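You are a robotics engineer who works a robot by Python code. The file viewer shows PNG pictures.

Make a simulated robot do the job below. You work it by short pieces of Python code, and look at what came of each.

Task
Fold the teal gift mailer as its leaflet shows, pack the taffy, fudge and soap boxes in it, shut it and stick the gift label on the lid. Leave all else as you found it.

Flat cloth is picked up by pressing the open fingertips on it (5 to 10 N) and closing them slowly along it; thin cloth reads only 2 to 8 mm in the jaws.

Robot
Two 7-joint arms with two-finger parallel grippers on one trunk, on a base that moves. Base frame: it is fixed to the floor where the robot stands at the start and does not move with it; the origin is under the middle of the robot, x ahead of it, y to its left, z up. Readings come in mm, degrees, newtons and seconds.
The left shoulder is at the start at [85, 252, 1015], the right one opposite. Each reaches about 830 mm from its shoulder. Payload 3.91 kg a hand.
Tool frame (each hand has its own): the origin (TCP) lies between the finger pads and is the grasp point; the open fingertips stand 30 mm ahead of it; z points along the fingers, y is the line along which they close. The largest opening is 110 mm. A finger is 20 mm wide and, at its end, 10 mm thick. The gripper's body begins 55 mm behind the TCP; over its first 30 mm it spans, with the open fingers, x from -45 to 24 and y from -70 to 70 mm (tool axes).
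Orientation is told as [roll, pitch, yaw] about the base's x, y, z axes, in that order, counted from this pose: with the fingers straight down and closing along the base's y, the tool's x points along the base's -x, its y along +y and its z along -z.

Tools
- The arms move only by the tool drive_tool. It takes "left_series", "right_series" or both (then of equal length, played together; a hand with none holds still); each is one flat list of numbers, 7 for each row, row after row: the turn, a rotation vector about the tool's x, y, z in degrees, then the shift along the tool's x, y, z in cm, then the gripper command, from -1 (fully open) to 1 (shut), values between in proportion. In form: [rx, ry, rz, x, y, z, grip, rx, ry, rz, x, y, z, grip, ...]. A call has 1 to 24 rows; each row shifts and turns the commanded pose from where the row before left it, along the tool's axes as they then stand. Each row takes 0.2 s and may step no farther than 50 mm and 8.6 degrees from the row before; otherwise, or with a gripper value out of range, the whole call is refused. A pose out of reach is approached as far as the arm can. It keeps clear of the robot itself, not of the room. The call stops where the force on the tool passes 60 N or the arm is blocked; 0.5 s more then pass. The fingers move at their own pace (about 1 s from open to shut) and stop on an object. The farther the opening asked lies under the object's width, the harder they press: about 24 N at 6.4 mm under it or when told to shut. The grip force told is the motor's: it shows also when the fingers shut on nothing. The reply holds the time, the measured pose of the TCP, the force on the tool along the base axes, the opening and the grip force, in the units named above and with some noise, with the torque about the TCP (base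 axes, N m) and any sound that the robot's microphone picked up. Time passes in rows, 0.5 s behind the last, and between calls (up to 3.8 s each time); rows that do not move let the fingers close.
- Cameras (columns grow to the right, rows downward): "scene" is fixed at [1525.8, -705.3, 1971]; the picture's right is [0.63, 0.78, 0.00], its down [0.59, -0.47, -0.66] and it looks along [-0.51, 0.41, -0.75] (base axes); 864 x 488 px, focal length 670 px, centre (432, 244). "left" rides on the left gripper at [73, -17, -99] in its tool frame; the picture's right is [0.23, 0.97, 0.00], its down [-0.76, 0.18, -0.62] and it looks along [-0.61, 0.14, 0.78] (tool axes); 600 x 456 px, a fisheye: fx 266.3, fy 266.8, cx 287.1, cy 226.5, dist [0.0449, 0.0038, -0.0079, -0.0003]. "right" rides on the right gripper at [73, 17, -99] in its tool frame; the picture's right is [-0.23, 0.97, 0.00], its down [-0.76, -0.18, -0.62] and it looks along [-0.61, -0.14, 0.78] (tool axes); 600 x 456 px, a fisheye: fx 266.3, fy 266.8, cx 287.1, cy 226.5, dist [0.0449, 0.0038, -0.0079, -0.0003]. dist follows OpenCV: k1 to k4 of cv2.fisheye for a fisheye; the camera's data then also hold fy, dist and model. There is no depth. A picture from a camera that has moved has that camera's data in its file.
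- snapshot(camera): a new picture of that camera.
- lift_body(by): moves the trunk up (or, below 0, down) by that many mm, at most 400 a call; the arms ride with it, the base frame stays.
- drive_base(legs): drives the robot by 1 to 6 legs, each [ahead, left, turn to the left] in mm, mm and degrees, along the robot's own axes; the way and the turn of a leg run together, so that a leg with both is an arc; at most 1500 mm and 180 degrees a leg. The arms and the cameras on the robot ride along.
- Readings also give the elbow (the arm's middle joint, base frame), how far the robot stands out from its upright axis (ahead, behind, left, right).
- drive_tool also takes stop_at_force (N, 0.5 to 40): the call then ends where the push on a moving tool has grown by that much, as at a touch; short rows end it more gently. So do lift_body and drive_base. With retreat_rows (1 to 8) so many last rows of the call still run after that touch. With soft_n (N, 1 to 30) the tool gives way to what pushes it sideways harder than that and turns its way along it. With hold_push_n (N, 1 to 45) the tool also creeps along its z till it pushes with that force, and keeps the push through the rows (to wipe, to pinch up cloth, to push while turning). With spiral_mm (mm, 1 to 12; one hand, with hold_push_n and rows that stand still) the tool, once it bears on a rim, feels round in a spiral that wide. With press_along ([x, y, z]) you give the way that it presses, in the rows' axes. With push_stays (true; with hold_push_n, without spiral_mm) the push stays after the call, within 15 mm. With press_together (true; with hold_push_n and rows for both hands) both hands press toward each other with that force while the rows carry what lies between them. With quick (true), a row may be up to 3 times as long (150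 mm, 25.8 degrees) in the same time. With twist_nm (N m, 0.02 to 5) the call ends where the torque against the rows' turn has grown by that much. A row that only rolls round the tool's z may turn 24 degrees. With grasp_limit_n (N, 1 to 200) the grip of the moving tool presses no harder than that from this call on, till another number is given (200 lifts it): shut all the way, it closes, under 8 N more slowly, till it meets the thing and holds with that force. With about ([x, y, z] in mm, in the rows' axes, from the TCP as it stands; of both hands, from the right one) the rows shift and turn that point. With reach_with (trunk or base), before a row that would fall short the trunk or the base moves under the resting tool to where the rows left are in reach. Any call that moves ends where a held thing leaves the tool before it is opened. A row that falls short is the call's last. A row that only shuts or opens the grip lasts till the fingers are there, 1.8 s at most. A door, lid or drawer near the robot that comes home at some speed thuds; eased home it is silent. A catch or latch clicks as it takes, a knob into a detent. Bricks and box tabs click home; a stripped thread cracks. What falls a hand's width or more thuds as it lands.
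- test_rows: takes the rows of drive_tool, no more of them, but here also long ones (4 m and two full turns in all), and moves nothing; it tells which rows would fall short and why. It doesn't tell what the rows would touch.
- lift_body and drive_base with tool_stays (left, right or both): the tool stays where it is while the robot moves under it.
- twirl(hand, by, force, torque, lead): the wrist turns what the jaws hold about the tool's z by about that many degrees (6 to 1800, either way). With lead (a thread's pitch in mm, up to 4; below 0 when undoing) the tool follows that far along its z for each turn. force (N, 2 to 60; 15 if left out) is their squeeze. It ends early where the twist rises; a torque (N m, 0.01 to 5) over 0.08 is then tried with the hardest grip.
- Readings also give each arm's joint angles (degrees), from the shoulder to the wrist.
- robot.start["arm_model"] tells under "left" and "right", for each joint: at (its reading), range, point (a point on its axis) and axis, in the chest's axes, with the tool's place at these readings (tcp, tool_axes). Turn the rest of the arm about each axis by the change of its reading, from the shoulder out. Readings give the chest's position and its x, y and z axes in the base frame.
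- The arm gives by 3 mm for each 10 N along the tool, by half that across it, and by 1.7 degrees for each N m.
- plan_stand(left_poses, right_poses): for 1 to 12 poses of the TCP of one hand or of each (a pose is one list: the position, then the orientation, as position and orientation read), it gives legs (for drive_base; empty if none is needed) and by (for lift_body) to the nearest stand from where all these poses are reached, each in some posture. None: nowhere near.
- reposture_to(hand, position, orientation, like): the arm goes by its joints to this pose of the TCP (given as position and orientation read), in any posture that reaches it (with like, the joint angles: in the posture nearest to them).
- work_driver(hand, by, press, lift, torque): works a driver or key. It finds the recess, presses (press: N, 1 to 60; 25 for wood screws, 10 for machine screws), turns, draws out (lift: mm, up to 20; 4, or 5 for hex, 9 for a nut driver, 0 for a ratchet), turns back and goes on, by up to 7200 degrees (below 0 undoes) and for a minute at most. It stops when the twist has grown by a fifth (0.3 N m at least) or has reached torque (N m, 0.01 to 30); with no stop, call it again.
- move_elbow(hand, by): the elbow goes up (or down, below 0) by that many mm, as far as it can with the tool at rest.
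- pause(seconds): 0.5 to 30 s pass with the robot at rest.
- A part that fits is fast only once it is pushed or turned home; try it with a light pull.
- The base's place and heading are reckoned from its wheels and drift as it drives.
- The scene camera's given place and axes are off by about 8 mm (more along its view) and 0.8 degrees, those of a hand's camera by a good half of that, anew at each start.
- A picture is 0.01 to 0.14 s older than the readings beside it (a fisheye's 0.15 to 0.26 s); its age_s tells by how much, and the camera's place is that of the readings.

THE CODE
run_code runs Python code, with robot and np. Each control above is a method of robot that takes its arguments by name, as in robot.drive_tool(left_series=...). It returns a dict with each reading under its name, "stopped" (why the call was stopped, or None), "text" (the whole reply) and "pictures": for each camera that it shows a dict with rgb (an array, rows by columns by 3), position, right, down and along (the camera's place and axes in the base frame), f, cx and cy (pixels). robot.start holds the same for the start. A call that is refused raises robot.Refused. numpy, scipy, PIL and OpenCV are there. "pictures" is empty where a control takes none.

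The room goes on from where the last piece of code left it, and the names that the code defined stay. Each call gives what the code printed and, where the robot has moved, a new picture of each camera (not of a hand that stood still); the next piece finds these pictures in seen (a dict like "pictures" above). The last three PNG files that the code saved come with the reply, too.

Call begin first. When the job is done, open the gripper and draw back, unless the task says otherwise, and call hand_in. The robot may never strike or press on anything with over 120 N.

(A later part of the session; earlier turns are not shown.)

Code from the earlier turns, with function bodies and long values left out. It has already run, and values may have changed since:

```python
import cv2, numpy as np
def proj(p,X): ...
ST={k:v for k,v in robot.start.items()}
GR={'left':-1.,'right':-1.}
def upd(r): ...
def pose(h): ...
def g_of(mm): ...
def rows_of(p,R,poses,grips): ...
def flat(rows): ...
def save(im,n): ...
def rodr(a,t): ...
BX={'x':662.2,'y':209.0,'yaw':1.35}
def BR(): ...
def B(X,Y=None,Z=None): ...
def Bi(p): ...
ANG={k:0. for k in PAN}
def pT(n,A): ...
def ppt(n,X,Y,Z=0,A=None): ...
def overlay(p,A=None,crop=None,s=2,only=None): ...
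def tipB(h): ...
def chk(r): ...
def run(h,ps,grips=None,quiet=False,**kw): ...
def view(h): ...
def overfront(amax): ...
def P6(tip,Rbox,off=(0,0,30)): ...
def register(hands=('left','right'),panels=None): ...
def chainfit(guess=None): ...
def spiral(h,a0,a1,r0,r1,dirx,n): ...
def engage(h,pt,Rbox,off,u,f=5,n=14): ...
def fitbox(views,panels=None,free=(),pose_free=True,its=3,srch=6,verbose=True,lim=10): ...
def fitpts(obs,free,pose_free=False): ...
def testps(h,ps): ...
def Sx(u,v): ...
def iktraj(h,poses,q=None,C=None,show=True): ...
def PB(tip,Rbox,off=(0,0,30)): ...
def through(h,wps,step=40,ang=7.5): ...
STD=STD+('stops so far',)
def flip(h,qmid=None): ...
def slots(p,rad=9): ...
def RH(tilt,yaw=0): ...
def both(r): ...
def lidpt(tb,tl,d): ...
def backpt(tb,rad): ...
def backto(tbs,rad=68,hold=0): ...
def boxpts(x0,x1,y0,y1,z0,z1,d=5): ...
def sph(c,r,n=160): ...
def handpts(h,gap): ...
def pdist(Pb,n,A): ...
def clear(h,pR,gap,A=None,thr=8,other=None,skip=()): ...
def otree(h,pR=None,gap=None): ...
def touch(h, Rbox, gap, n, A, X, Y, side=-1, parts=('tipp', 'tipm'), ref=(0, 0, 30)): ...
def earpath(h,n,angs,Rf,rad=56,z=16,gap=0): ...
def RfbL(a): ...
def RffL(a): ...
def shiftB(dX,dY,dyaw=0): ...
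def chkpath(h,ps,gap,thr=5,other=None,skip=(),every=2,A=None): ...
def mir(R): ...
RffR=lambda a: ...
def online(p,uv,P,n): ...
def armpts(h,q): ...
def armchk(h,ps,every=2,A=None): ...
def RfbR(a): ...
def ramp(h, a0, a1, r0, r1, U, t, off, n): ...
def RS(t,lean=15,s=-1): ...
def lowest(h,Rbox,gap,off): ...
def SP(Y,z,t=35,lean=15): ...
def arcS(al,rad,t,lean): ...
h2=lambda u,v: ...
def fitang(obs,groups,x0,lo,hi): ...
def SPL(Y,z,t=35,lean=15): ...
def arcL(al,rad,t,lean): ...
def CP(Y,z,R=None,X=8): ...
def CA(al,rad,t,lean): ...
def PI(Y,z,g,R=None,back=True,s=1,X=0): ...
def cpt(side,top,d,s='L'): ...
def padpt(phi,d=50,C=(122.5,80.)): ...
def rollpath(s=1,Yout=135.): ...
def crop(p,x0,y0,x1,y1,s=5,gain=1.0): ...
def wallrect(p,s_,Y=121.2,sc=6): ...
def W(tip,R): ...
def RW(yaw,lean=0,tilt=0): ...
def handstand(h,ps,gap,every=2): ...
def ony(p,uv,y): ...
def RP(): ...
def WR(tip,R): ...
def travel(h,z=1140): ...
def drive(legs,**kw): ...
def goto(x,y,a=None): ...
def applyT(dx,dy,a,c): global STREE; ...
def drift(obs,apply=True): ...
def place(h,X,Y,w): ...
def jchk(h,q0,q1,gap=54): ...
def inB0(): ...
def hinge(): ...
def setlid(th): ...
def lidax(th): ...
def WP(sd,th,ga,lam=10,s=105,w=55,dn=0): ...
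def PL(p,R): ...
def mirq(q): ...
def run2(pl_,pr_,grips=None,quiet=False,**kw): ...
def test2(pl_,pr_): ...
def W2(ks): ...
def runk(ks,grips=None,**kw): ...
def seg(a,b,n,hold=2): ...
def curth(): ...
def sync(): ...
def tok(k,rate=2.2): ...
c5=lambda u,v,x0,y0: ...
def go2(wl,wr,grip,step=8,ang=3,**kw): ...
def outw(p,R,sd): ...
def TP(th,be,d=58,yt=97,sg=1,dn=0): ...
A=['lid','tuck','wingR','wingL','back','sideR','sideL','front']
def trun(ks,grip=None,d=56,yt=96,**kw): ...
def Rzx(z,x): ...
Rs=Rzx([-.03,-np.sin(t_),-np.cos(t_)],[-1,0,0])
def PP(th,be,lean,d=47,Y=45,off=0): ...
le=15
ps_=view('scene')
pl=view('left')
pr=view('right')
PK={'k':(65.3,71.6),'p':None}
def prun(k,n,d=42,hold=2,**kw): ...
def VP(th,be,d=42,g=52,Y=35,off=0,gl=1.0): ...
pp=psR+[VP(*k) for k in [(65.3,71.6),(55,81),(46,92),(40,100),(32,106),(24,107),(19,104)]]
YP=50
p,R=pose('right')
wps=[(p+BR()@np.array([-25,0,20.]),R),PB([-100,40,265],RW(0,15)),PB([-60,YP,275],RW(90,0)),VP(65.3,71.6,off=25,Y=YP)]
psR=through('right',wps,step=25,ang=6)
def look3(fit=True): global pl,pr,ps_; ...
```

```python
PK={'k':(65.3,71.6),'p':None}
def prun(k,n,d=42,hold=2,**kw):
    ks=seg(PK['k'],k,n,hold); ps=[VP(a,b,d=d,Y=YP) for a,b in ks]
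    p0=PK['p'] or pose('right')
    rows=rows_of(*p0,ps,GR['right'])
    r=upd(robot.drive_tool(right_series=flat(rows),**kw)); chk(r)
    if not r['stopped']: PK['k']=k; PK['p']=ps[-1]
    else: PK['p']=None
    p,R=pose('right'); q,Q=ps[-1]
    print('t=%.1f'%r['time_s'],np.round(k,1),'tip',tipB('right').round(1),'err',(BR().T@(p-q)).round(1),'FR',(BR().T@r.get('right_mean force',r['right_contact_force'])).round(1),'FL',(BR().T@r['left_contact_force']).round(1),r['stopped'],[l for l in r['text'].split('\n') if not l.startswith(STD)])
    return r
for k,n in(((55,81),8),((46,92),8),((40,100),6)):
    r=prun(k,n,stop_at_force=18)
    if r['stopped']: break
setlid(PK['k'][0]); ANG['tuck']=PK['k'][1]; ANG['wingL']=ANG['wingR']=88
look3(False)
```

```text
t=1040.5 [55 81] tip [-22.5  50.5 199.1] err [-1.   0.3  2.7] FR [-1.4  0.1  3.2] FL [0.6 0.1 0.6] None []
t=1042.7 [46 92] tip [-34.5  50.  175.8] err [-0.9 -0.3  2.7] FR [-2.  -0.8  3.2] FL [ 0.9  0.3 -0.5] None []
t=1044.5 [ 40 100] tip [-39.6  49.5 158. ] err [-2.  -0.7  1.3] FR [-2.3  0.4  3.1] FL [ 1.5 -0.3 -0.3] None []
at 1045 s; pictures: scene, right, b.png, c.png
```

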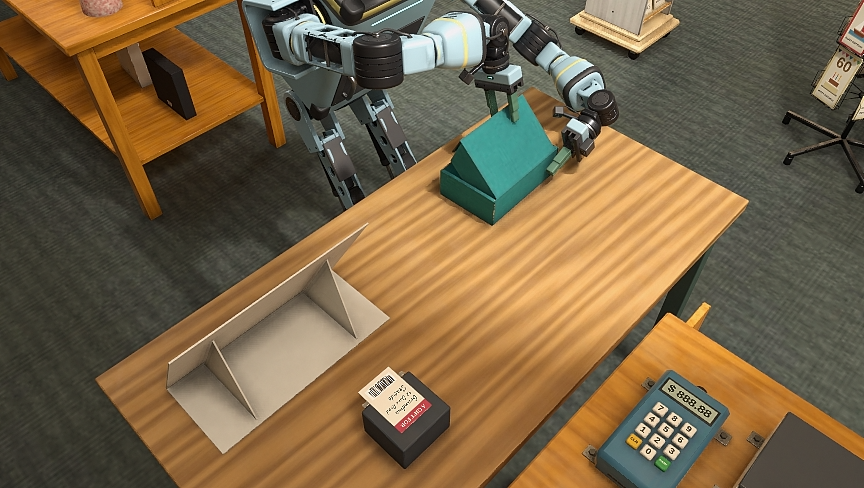

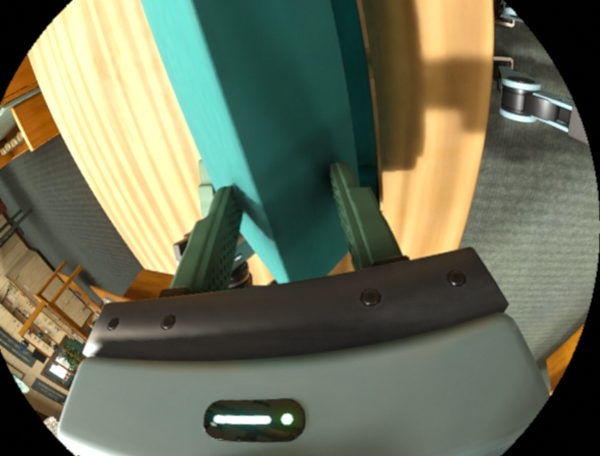

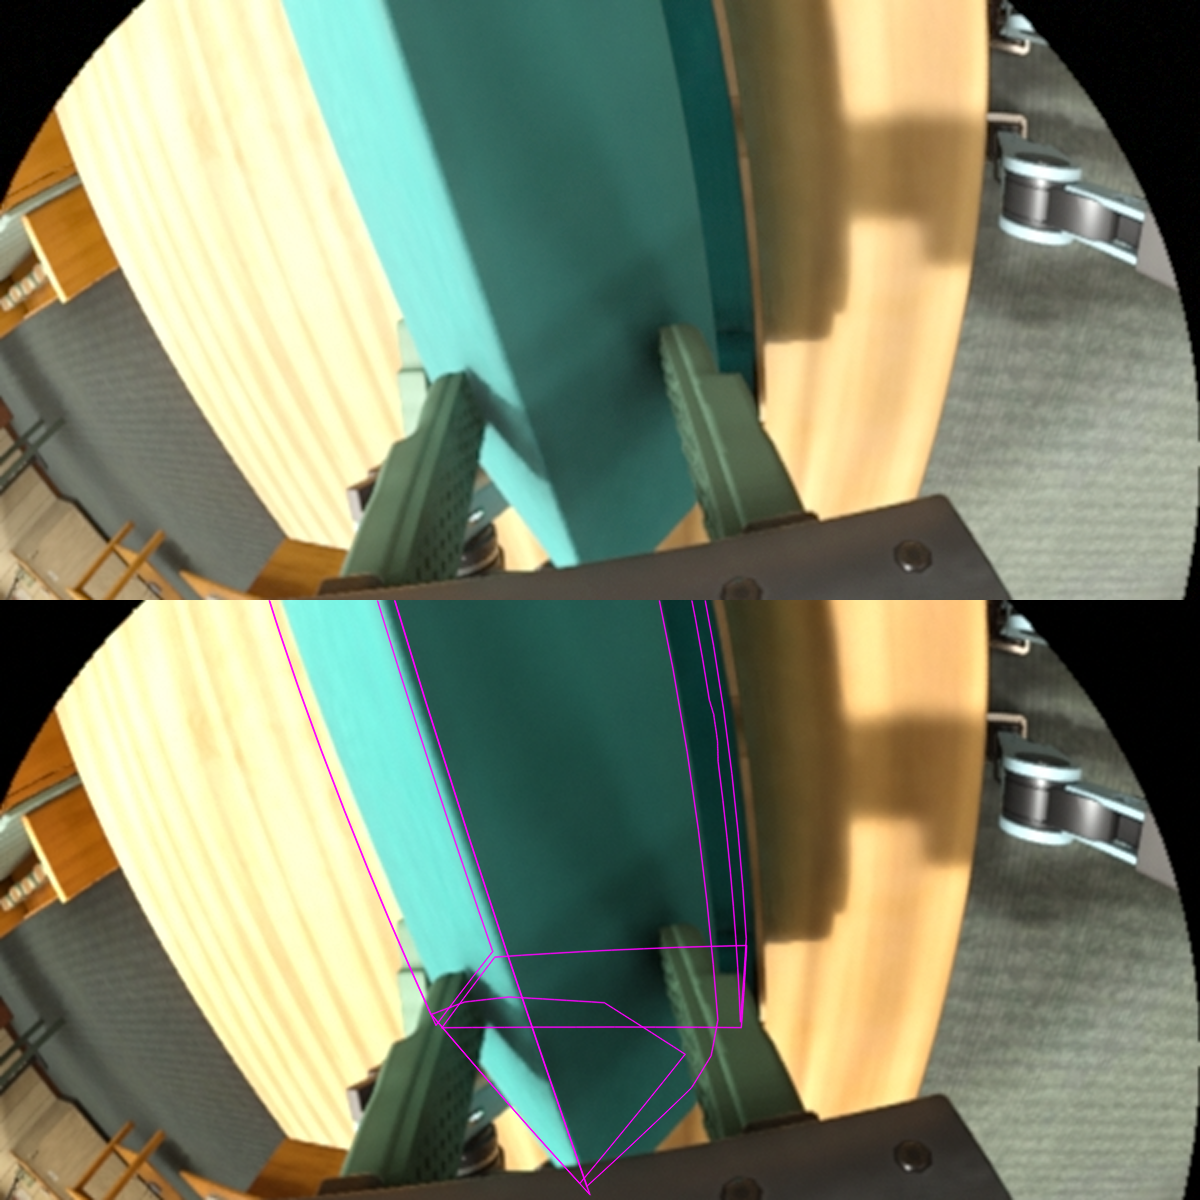

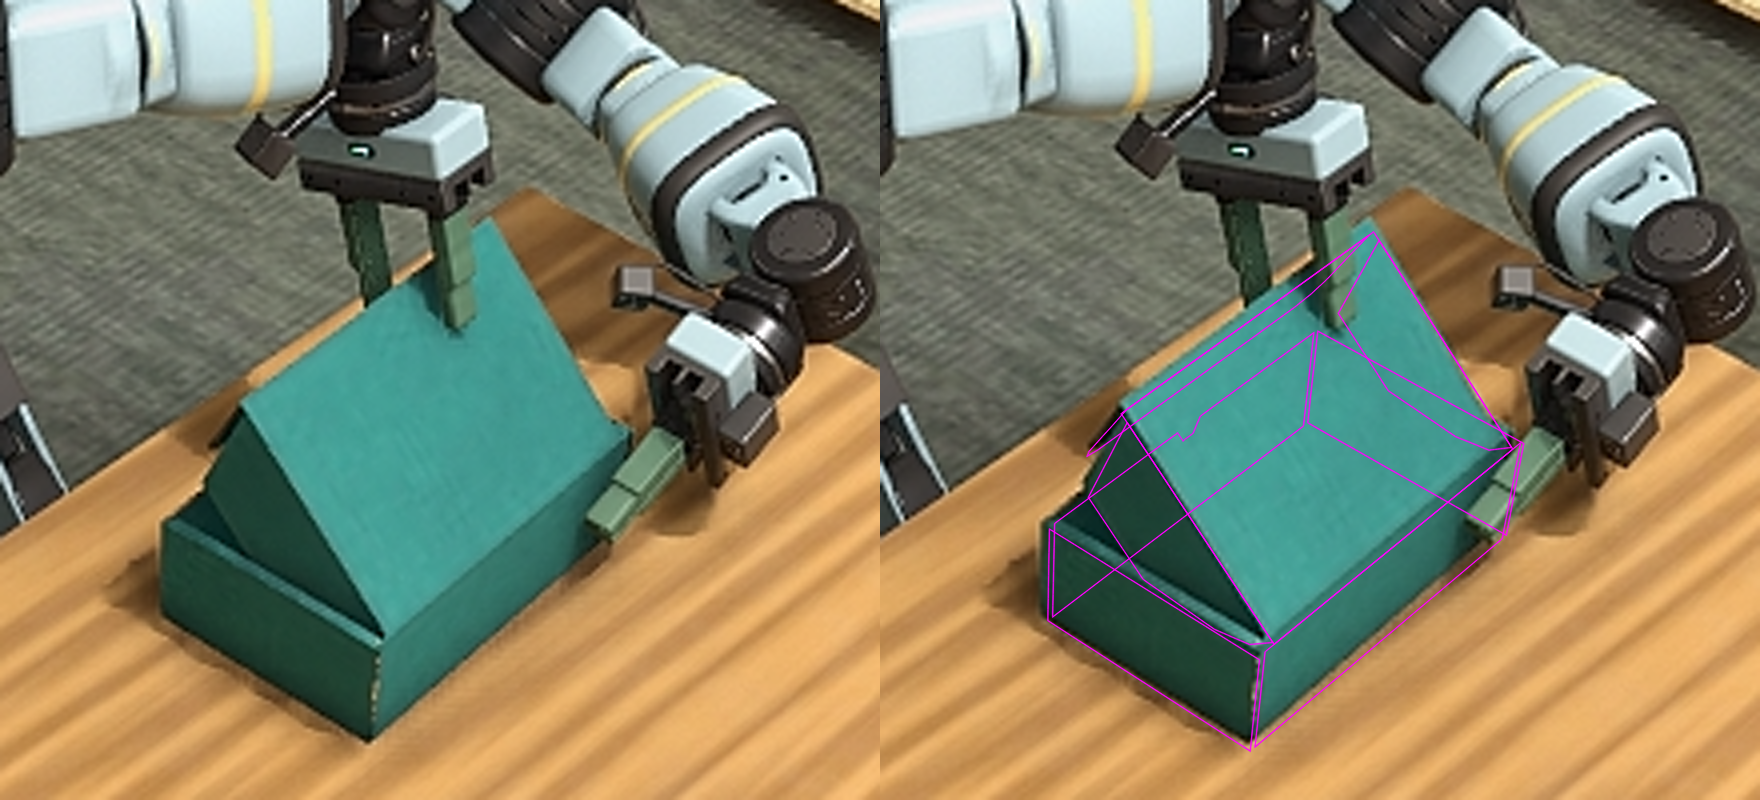

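```python
b0=dict(BX); a0=dict(ANG)
r=upd(robot.pause(seconds=1.0)); print(BR().T@r['left_mean force'],BR().T@r['right_mean force'])
fitbox([ps_,pr],panels=A,free=('lid','tuck'),srch=6,lim=10); print('theta',180-ANG['back']-ANG['lid'],b0); inB0()
save(np.vstack([crop(pl,0,0,600,300,2,1.5),overlay(pl,s=2,only=A,crop=(0,0,600,300))]),'a.png')
save(np.vstack([overlay(pr,s=2,only=A,crop=(0,0,600,300))]),'b.png'); save(np.hstack([crop(ps_,420,70,600,240,5),overlay(ps_,crop=(420,70,600,240),s=5,only=A)]),'c.png')
```

```text
[0.06 0.04 0.16] [-2.41 -0.31  2.78]
fit {'x': 611.47, 'y': 218.85, 'yaw': 11.28} {'lid': 47.5, 'tuck': 94.0} n [136, 7] med 0.43
theta 42.66064113576595 {'x': 619.6646323615797, 'y': 217.2798408673711, 'yaw': 10.999998288720372}
at 1046 s; pictures: scene, a.png, b.png, c.png
```

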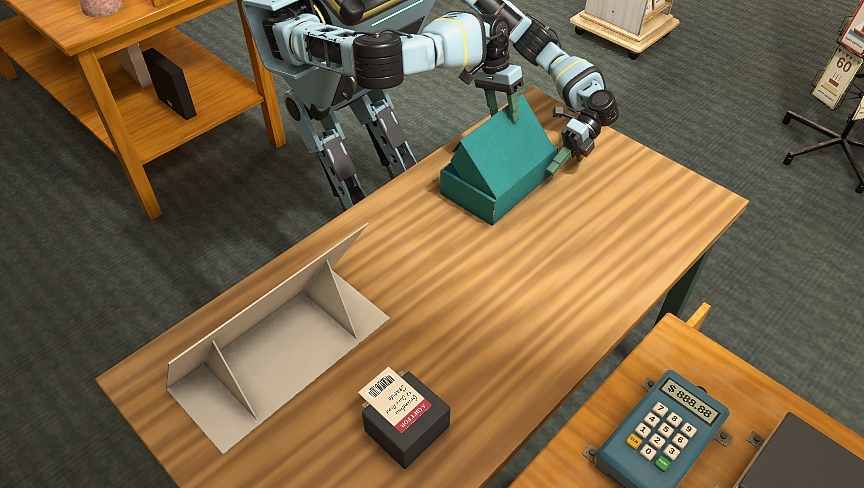

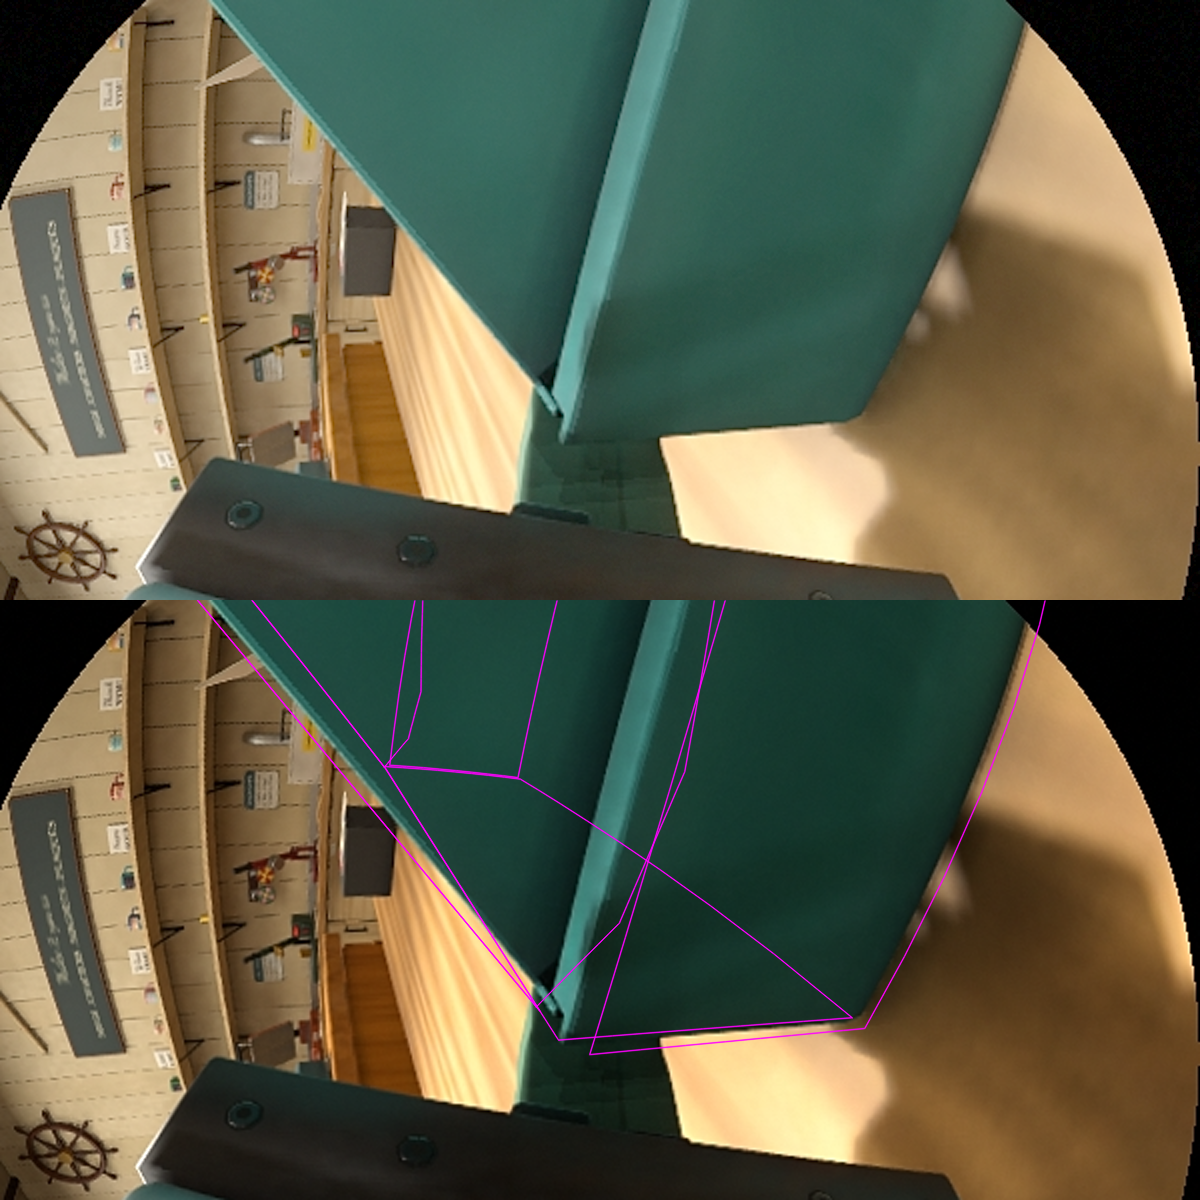

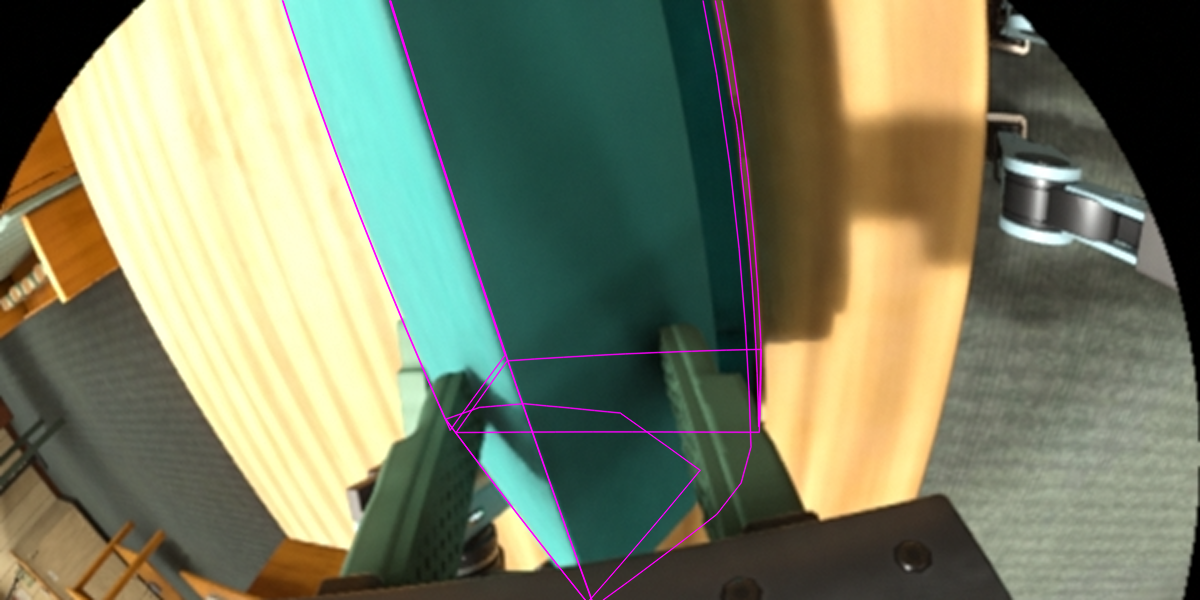

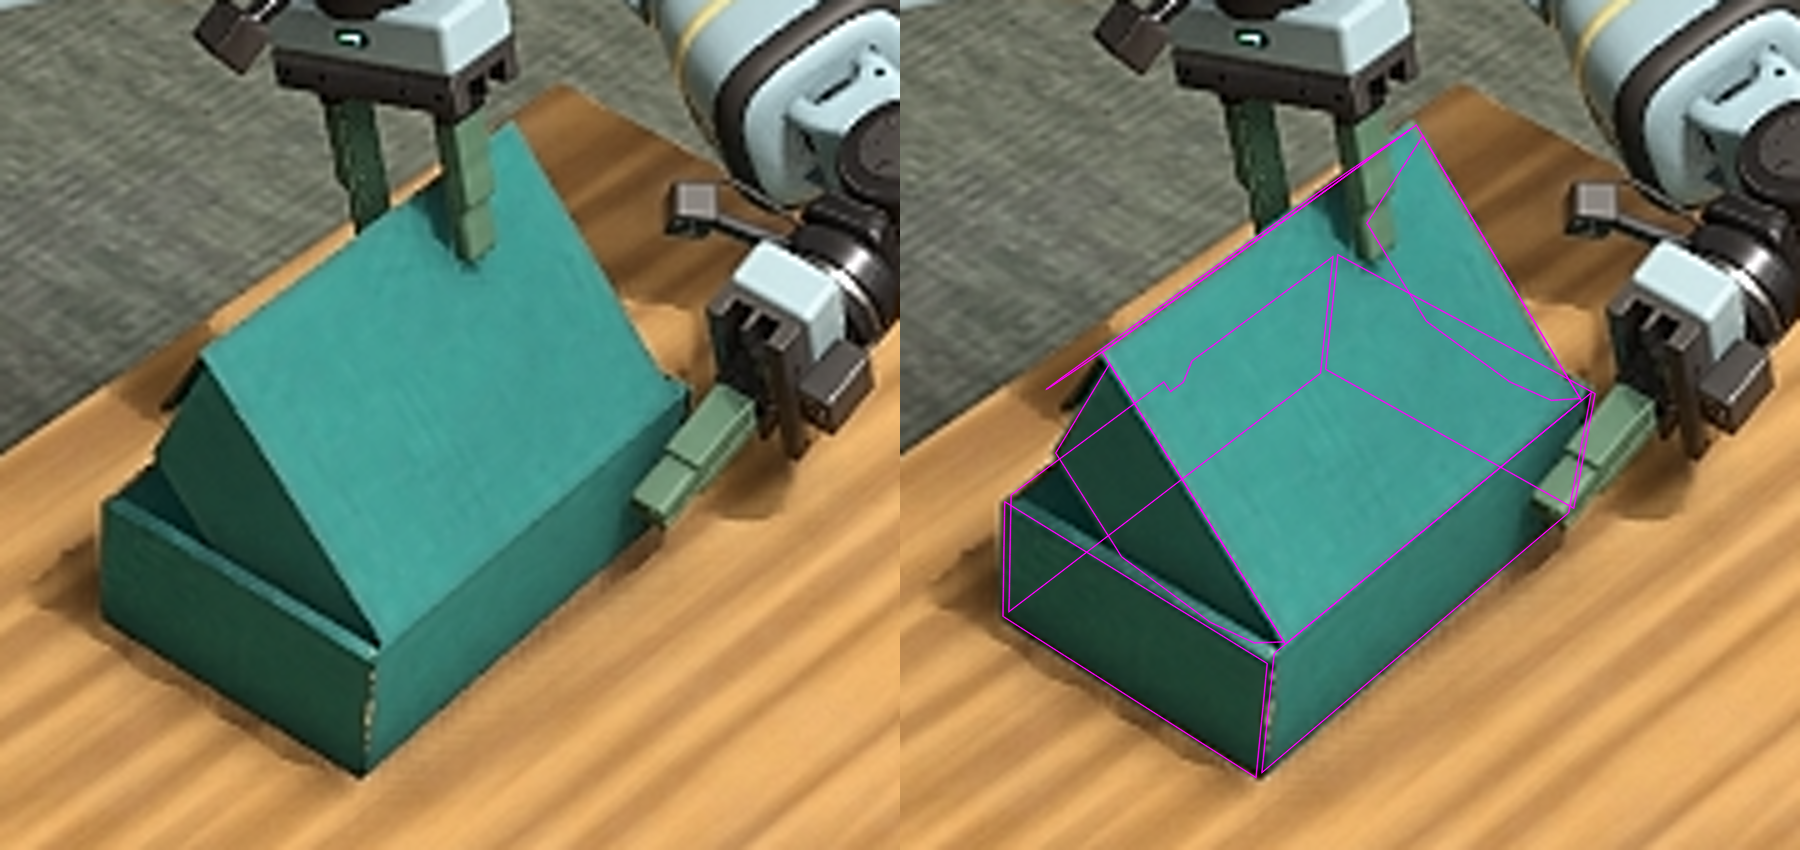

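```python
def edgefit(p,pts,pan,X,key,lo,hi):
    best=[]
    for v in np.arange(lo,hi,.25):
        ANG[key]=float(v); uv=proj(p,B(np.array([ppt(pan,X,Y) for Y in np.arange(-94,94.1,1)])))
        best.append((np.mean([np.linalg.norm(uv-q,axis=1).min() for q in pts]),v))
    e,v=min(best); ANG[key]=float(v); return v,round(e,2)
print(edgefit(pr,[h2(662,0),h2(692,160),h2(713,300)],'tuck',396.7,'tuck',90,125))
def tipinfo():
    T=ppt('tuck',396.7,0); H=hinge(); print('theta',round(180-ANG['back']-ANG['lid'],1),'beta',ANG['tuck'],'tip',T.round(1),'radius',np.linalg.norm(T-H).round(1),'wall',ppt('front',-161.2,50).round(1))
    p,R=pose('right'); g=ST['right_finger_gap']
    for s in(1,-1):
        Q=Bi(p+R@[0,s*g/2,30]); 
        for n,X0 in(('tuck',323.2),('lid',323.2)):
            Rn,tn=pT(n,ANG); q=Rn.T@(Q-tn); print('  finger',s,Q.round(1),n,'along',round(q[0]-X0,1),'normal',round(q[2],1))
tipinfo()
save(np.vstack([overlay(pr,s=2,only=A,crop=(0,0,600,300))]),'b.png'); save(overlay(ps_,crop=(420,70,600,240),s=5,only=A),'c.png')
```

```text
(np.float64(103.5), np.float64(0.76))
theta 42.7 beta 103.5 tip [-71.1   0.  126. ] radius 159.7 wall [-82.1  50.   79.7]
  finger 1 [-56.4  46.7 150.3] tuck along 45.2 normal 1.0
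  finger 1 [-56.4  46.7 150.3] lid along -11.5 normal 43.7
  finger -1 [ -6.9  46.5 165.7] tuck along 7.6 normal 36.7
  finger -1 [ -6.9  46.5 165.7] lid along -37.4 normal -1.2
at 1046 s; pictures: b.png, c.png
```

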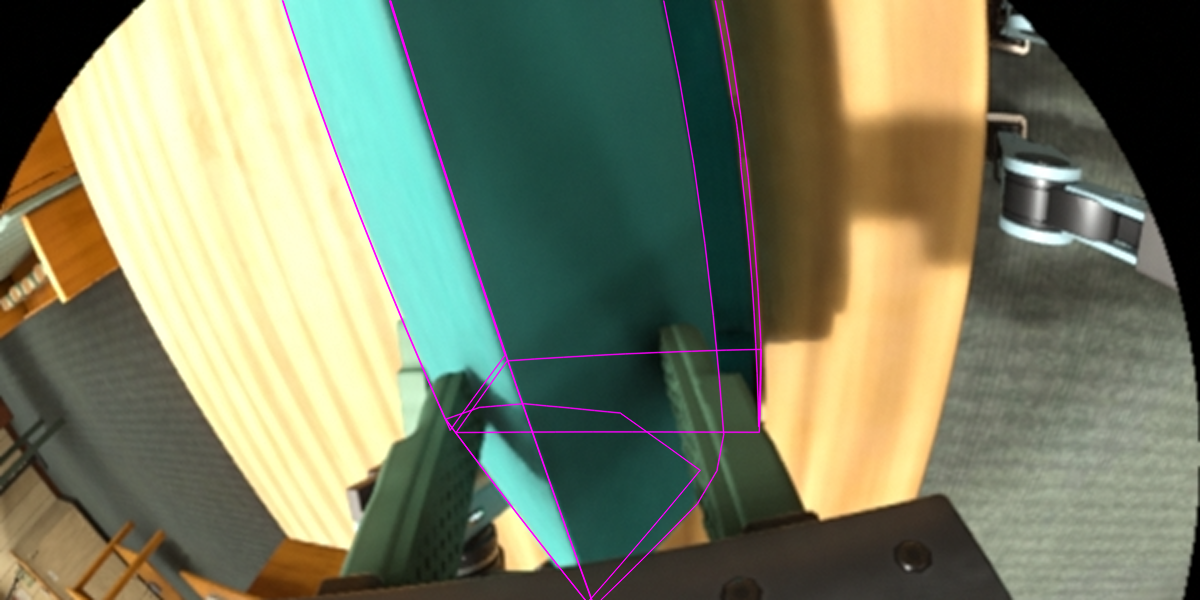

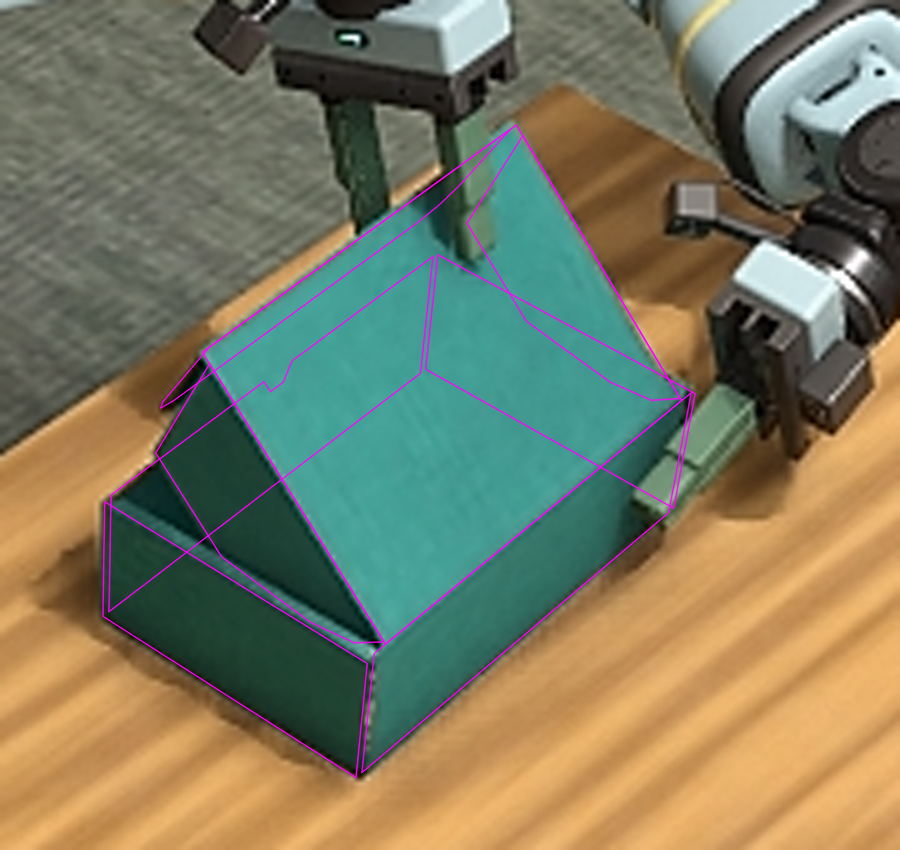

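```python
print(tipB('left'))
r=run('left',through('left',[PB([94,76,45],Rs)],step=3),stop_at_force=3)
def swing(dth,inw=0,n=8,hold=2,**kw):
    p0,R0=PK['p'] or pose('right'); H=B(hinge()); ax=BR()[:,1]; ps=[]
    Q=p0+R0@[0,26,30]; v=H-Q; v-=ax*(v@ax); v/=np.linalg.norm(v)
    for u in np.linspace(0,1,n+1)[1:]:
        G=rodr(ax,np.radians(dth*u)); ps.append((H+G@(p0+v*inw*u-H),G@R0))
    ps+=[ps[-1]]*hold
    r=upd(robot.drive_tool(right_series=flat(rows_of(p0,R0,ps,GR['right'])),**kw)); chk(r)
    PK['p']=None if r['stopped'] else ps[-1]
    print('t=%.1f'%r['time_s'],'tip',tipB('right').round(1),'err',(BR().T@(pose('right')[0]-ps[-1][0])).round(1),'FR',(BR().T@r.get('right_mean force',r['right_contact_force'])).round(1),'FL',(BR().T@r['left_contact_force']).round(1),r['stopped'],[l for l in r['text'].split('\n') if not l.startswith(STD)])
    return r
H=B(hinge()); G=rodr(BR()[:,1],np.radians(-11)); print(Bi(H+G@(pose('right')[0]-H)),Bi(pose('right')[0]))
assert Bi(H+G@(pose('right')[0]-H))[2]<Bi(pose('right')[0])[2]
r=swing(-11,2.0,n=10,stop_at_force=12)
setlid(31.7); ANG['tuck']=106
look3(False)
```

```text
[100.78  70.14  46.55]
t=1046.8 | L tipB=[94.14 76.98 43.55] o=[-65.9    0.9   -1.78] F=[0.2, -0.2, 0.0] M=[0.02, 0.01, 0.02] gap=0.1 gf=19.0
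[-58.33  46.39 161.21] [-40.58  46.39 186.6 ]
t=1049.4 tip [-40.4  47.6 135.7] err [-0.5  0.4  2.3] FR [-2.3  0.2  3.3] FL [-0.3 -0.8 -0.3] None []
at 1049 s; pictures: scene, right, left, b.png, c.png
```

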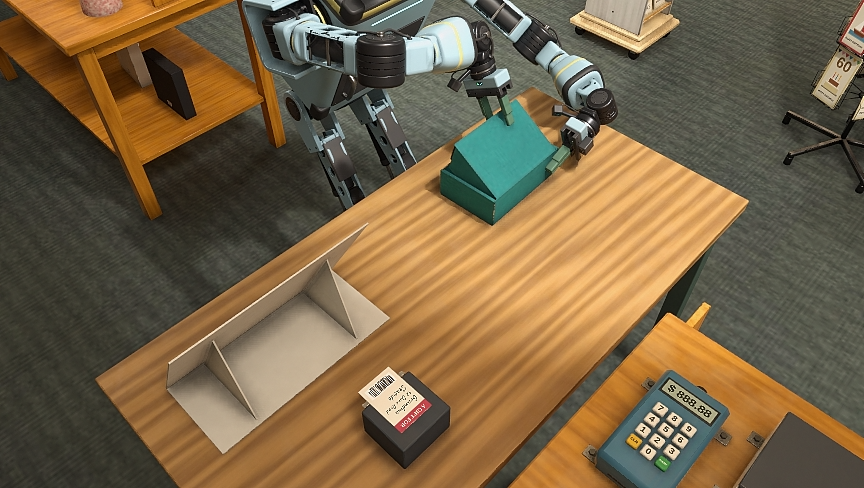

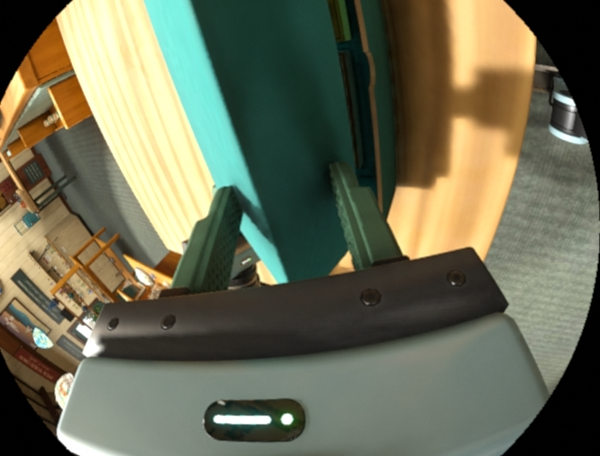

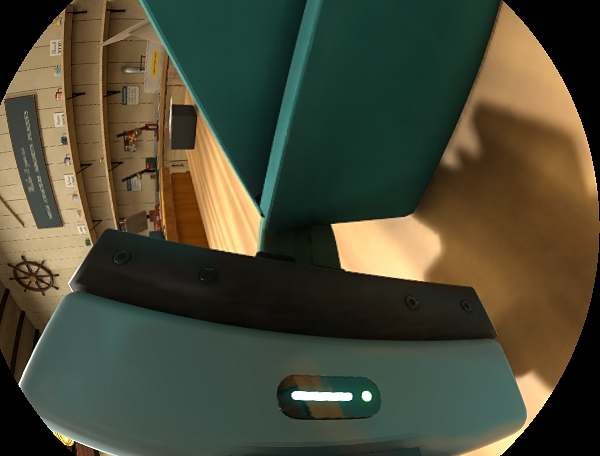

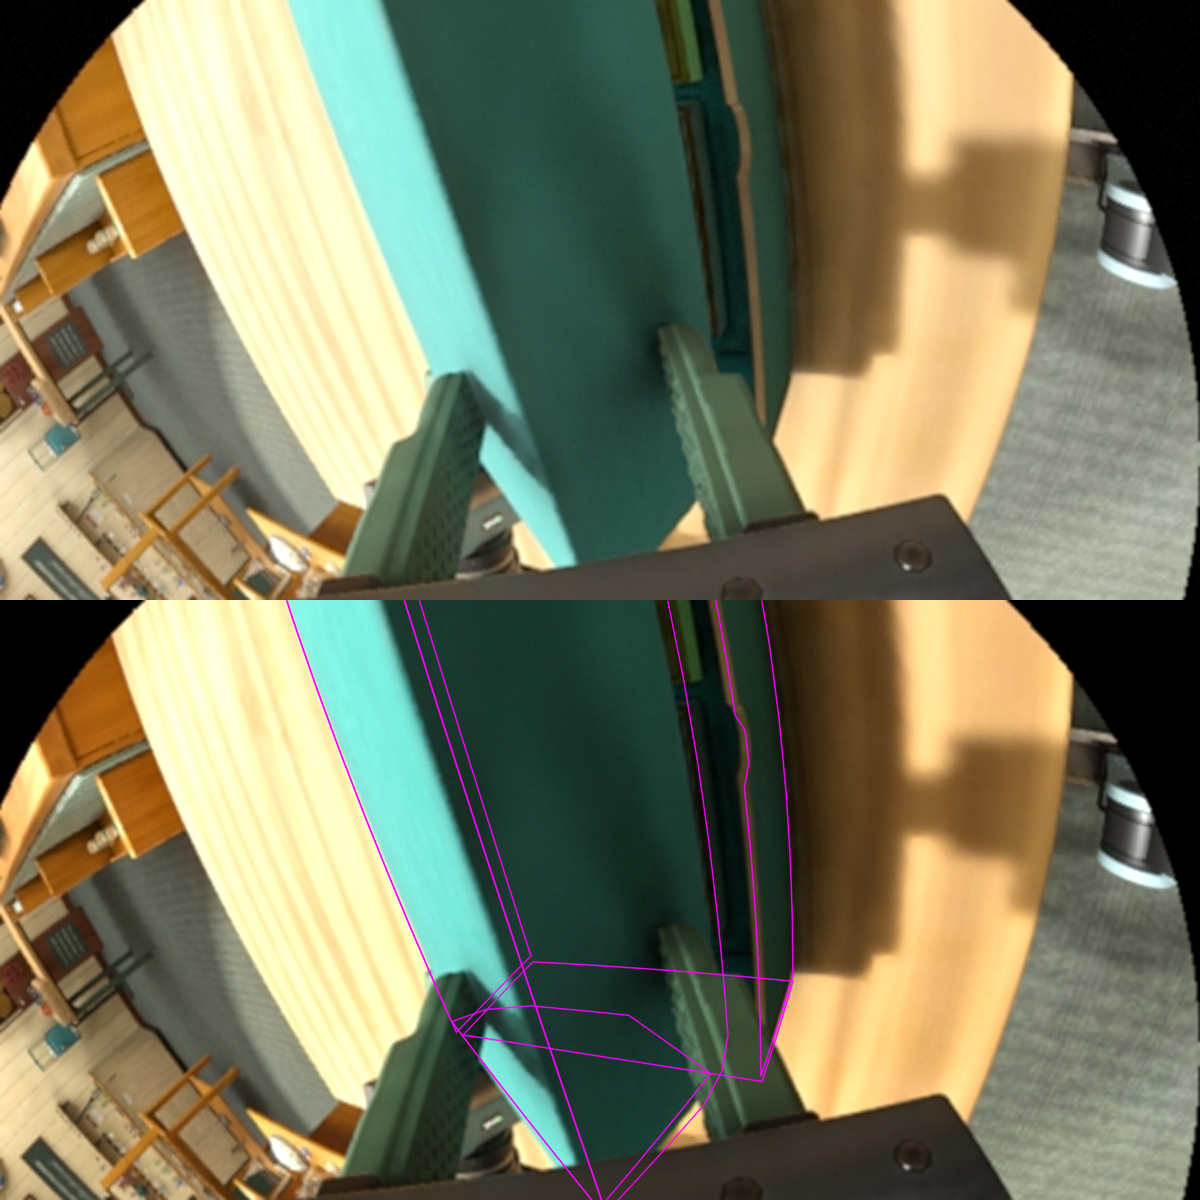

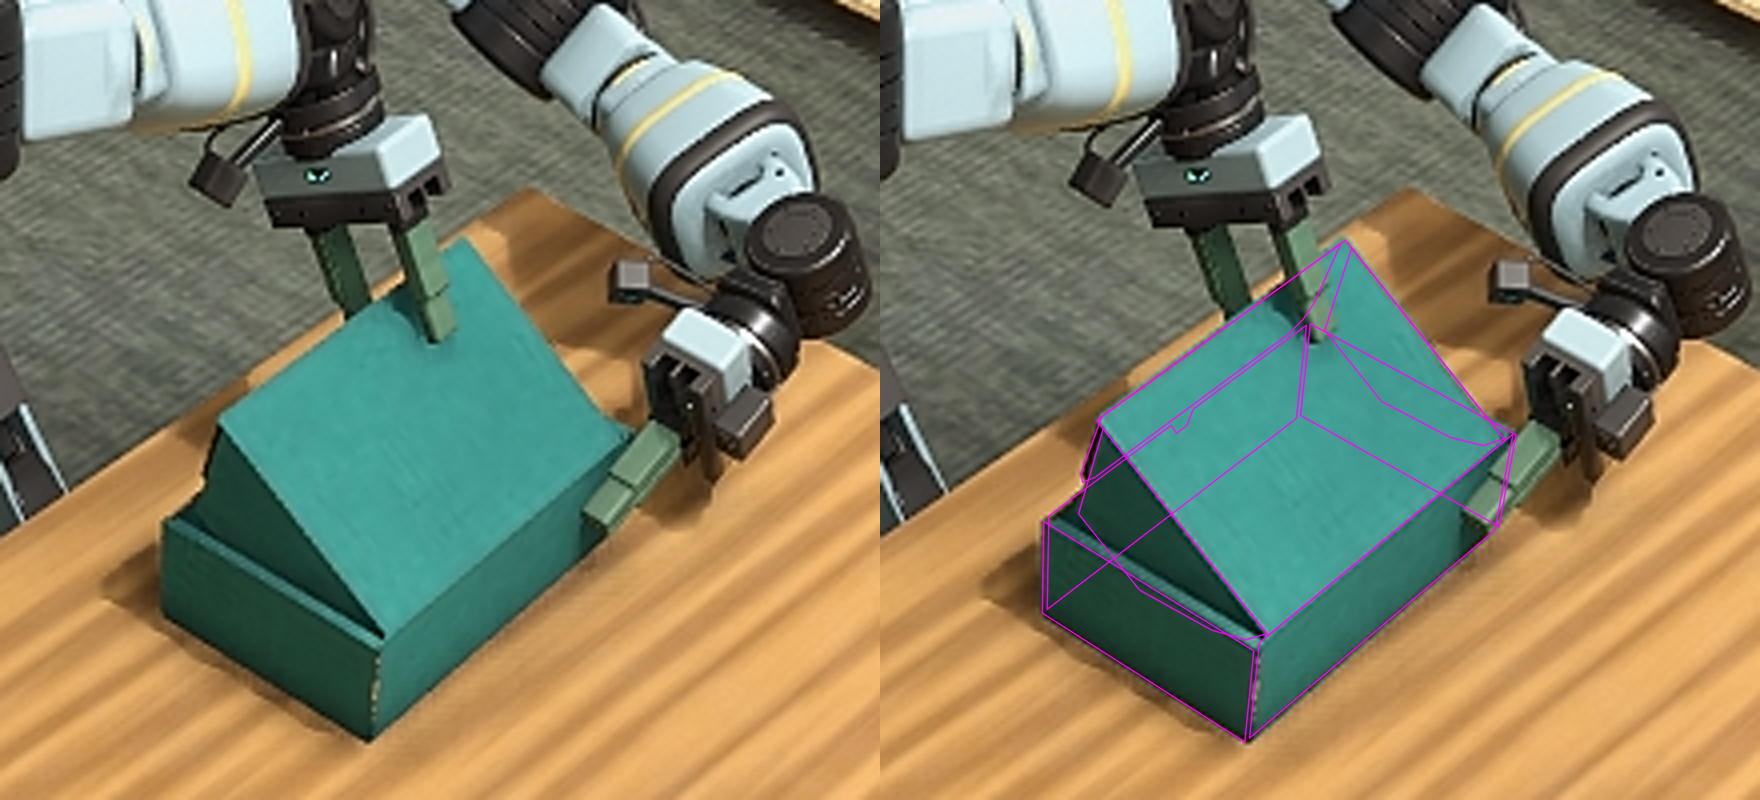

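```python
r=swing(-6,0,n=6,stop_at_force=5)
if not r['stopped']: r=swing(-6,-0.5,n=6,stop_at_force=5)
setlid(21.5); ANG['tuck']=105
look3(False); tipinfo()
```

```text
t=1051.2 tip [-44.2  48.1 123. ] err [0.4 0.8 2.6] FR [-2.5 -0.2  3.2] FL [ 1.2 -0.   0.4] None []
t=1053.0 tip [-50.3  47.1 108.8] err [-1.8 -0.2  2. ] FR [-1.4  0.5  2. ] FL [ 0.7 -0.6  0.1] None []
theta 21.5 beta 105 tip [-74.8   0.   67.4] radius 157.8 wall [-82.1  50.   79.7]
  finger 1 [-70.4  47.2  91.8] tuck along 48.7 normal 1.6
  finger 1 [-70.4  47.2  91.8] lid along -14.1 normal 46.7
  finger -1 [-30.2  47.  125.9] tuck along 10.3 normal 37.6
  finger -1 [-30.2  47.  125.9] lid along -39.0 normal 0.2
at 1053 s; pictures: scene, right, b.png, c.png
```

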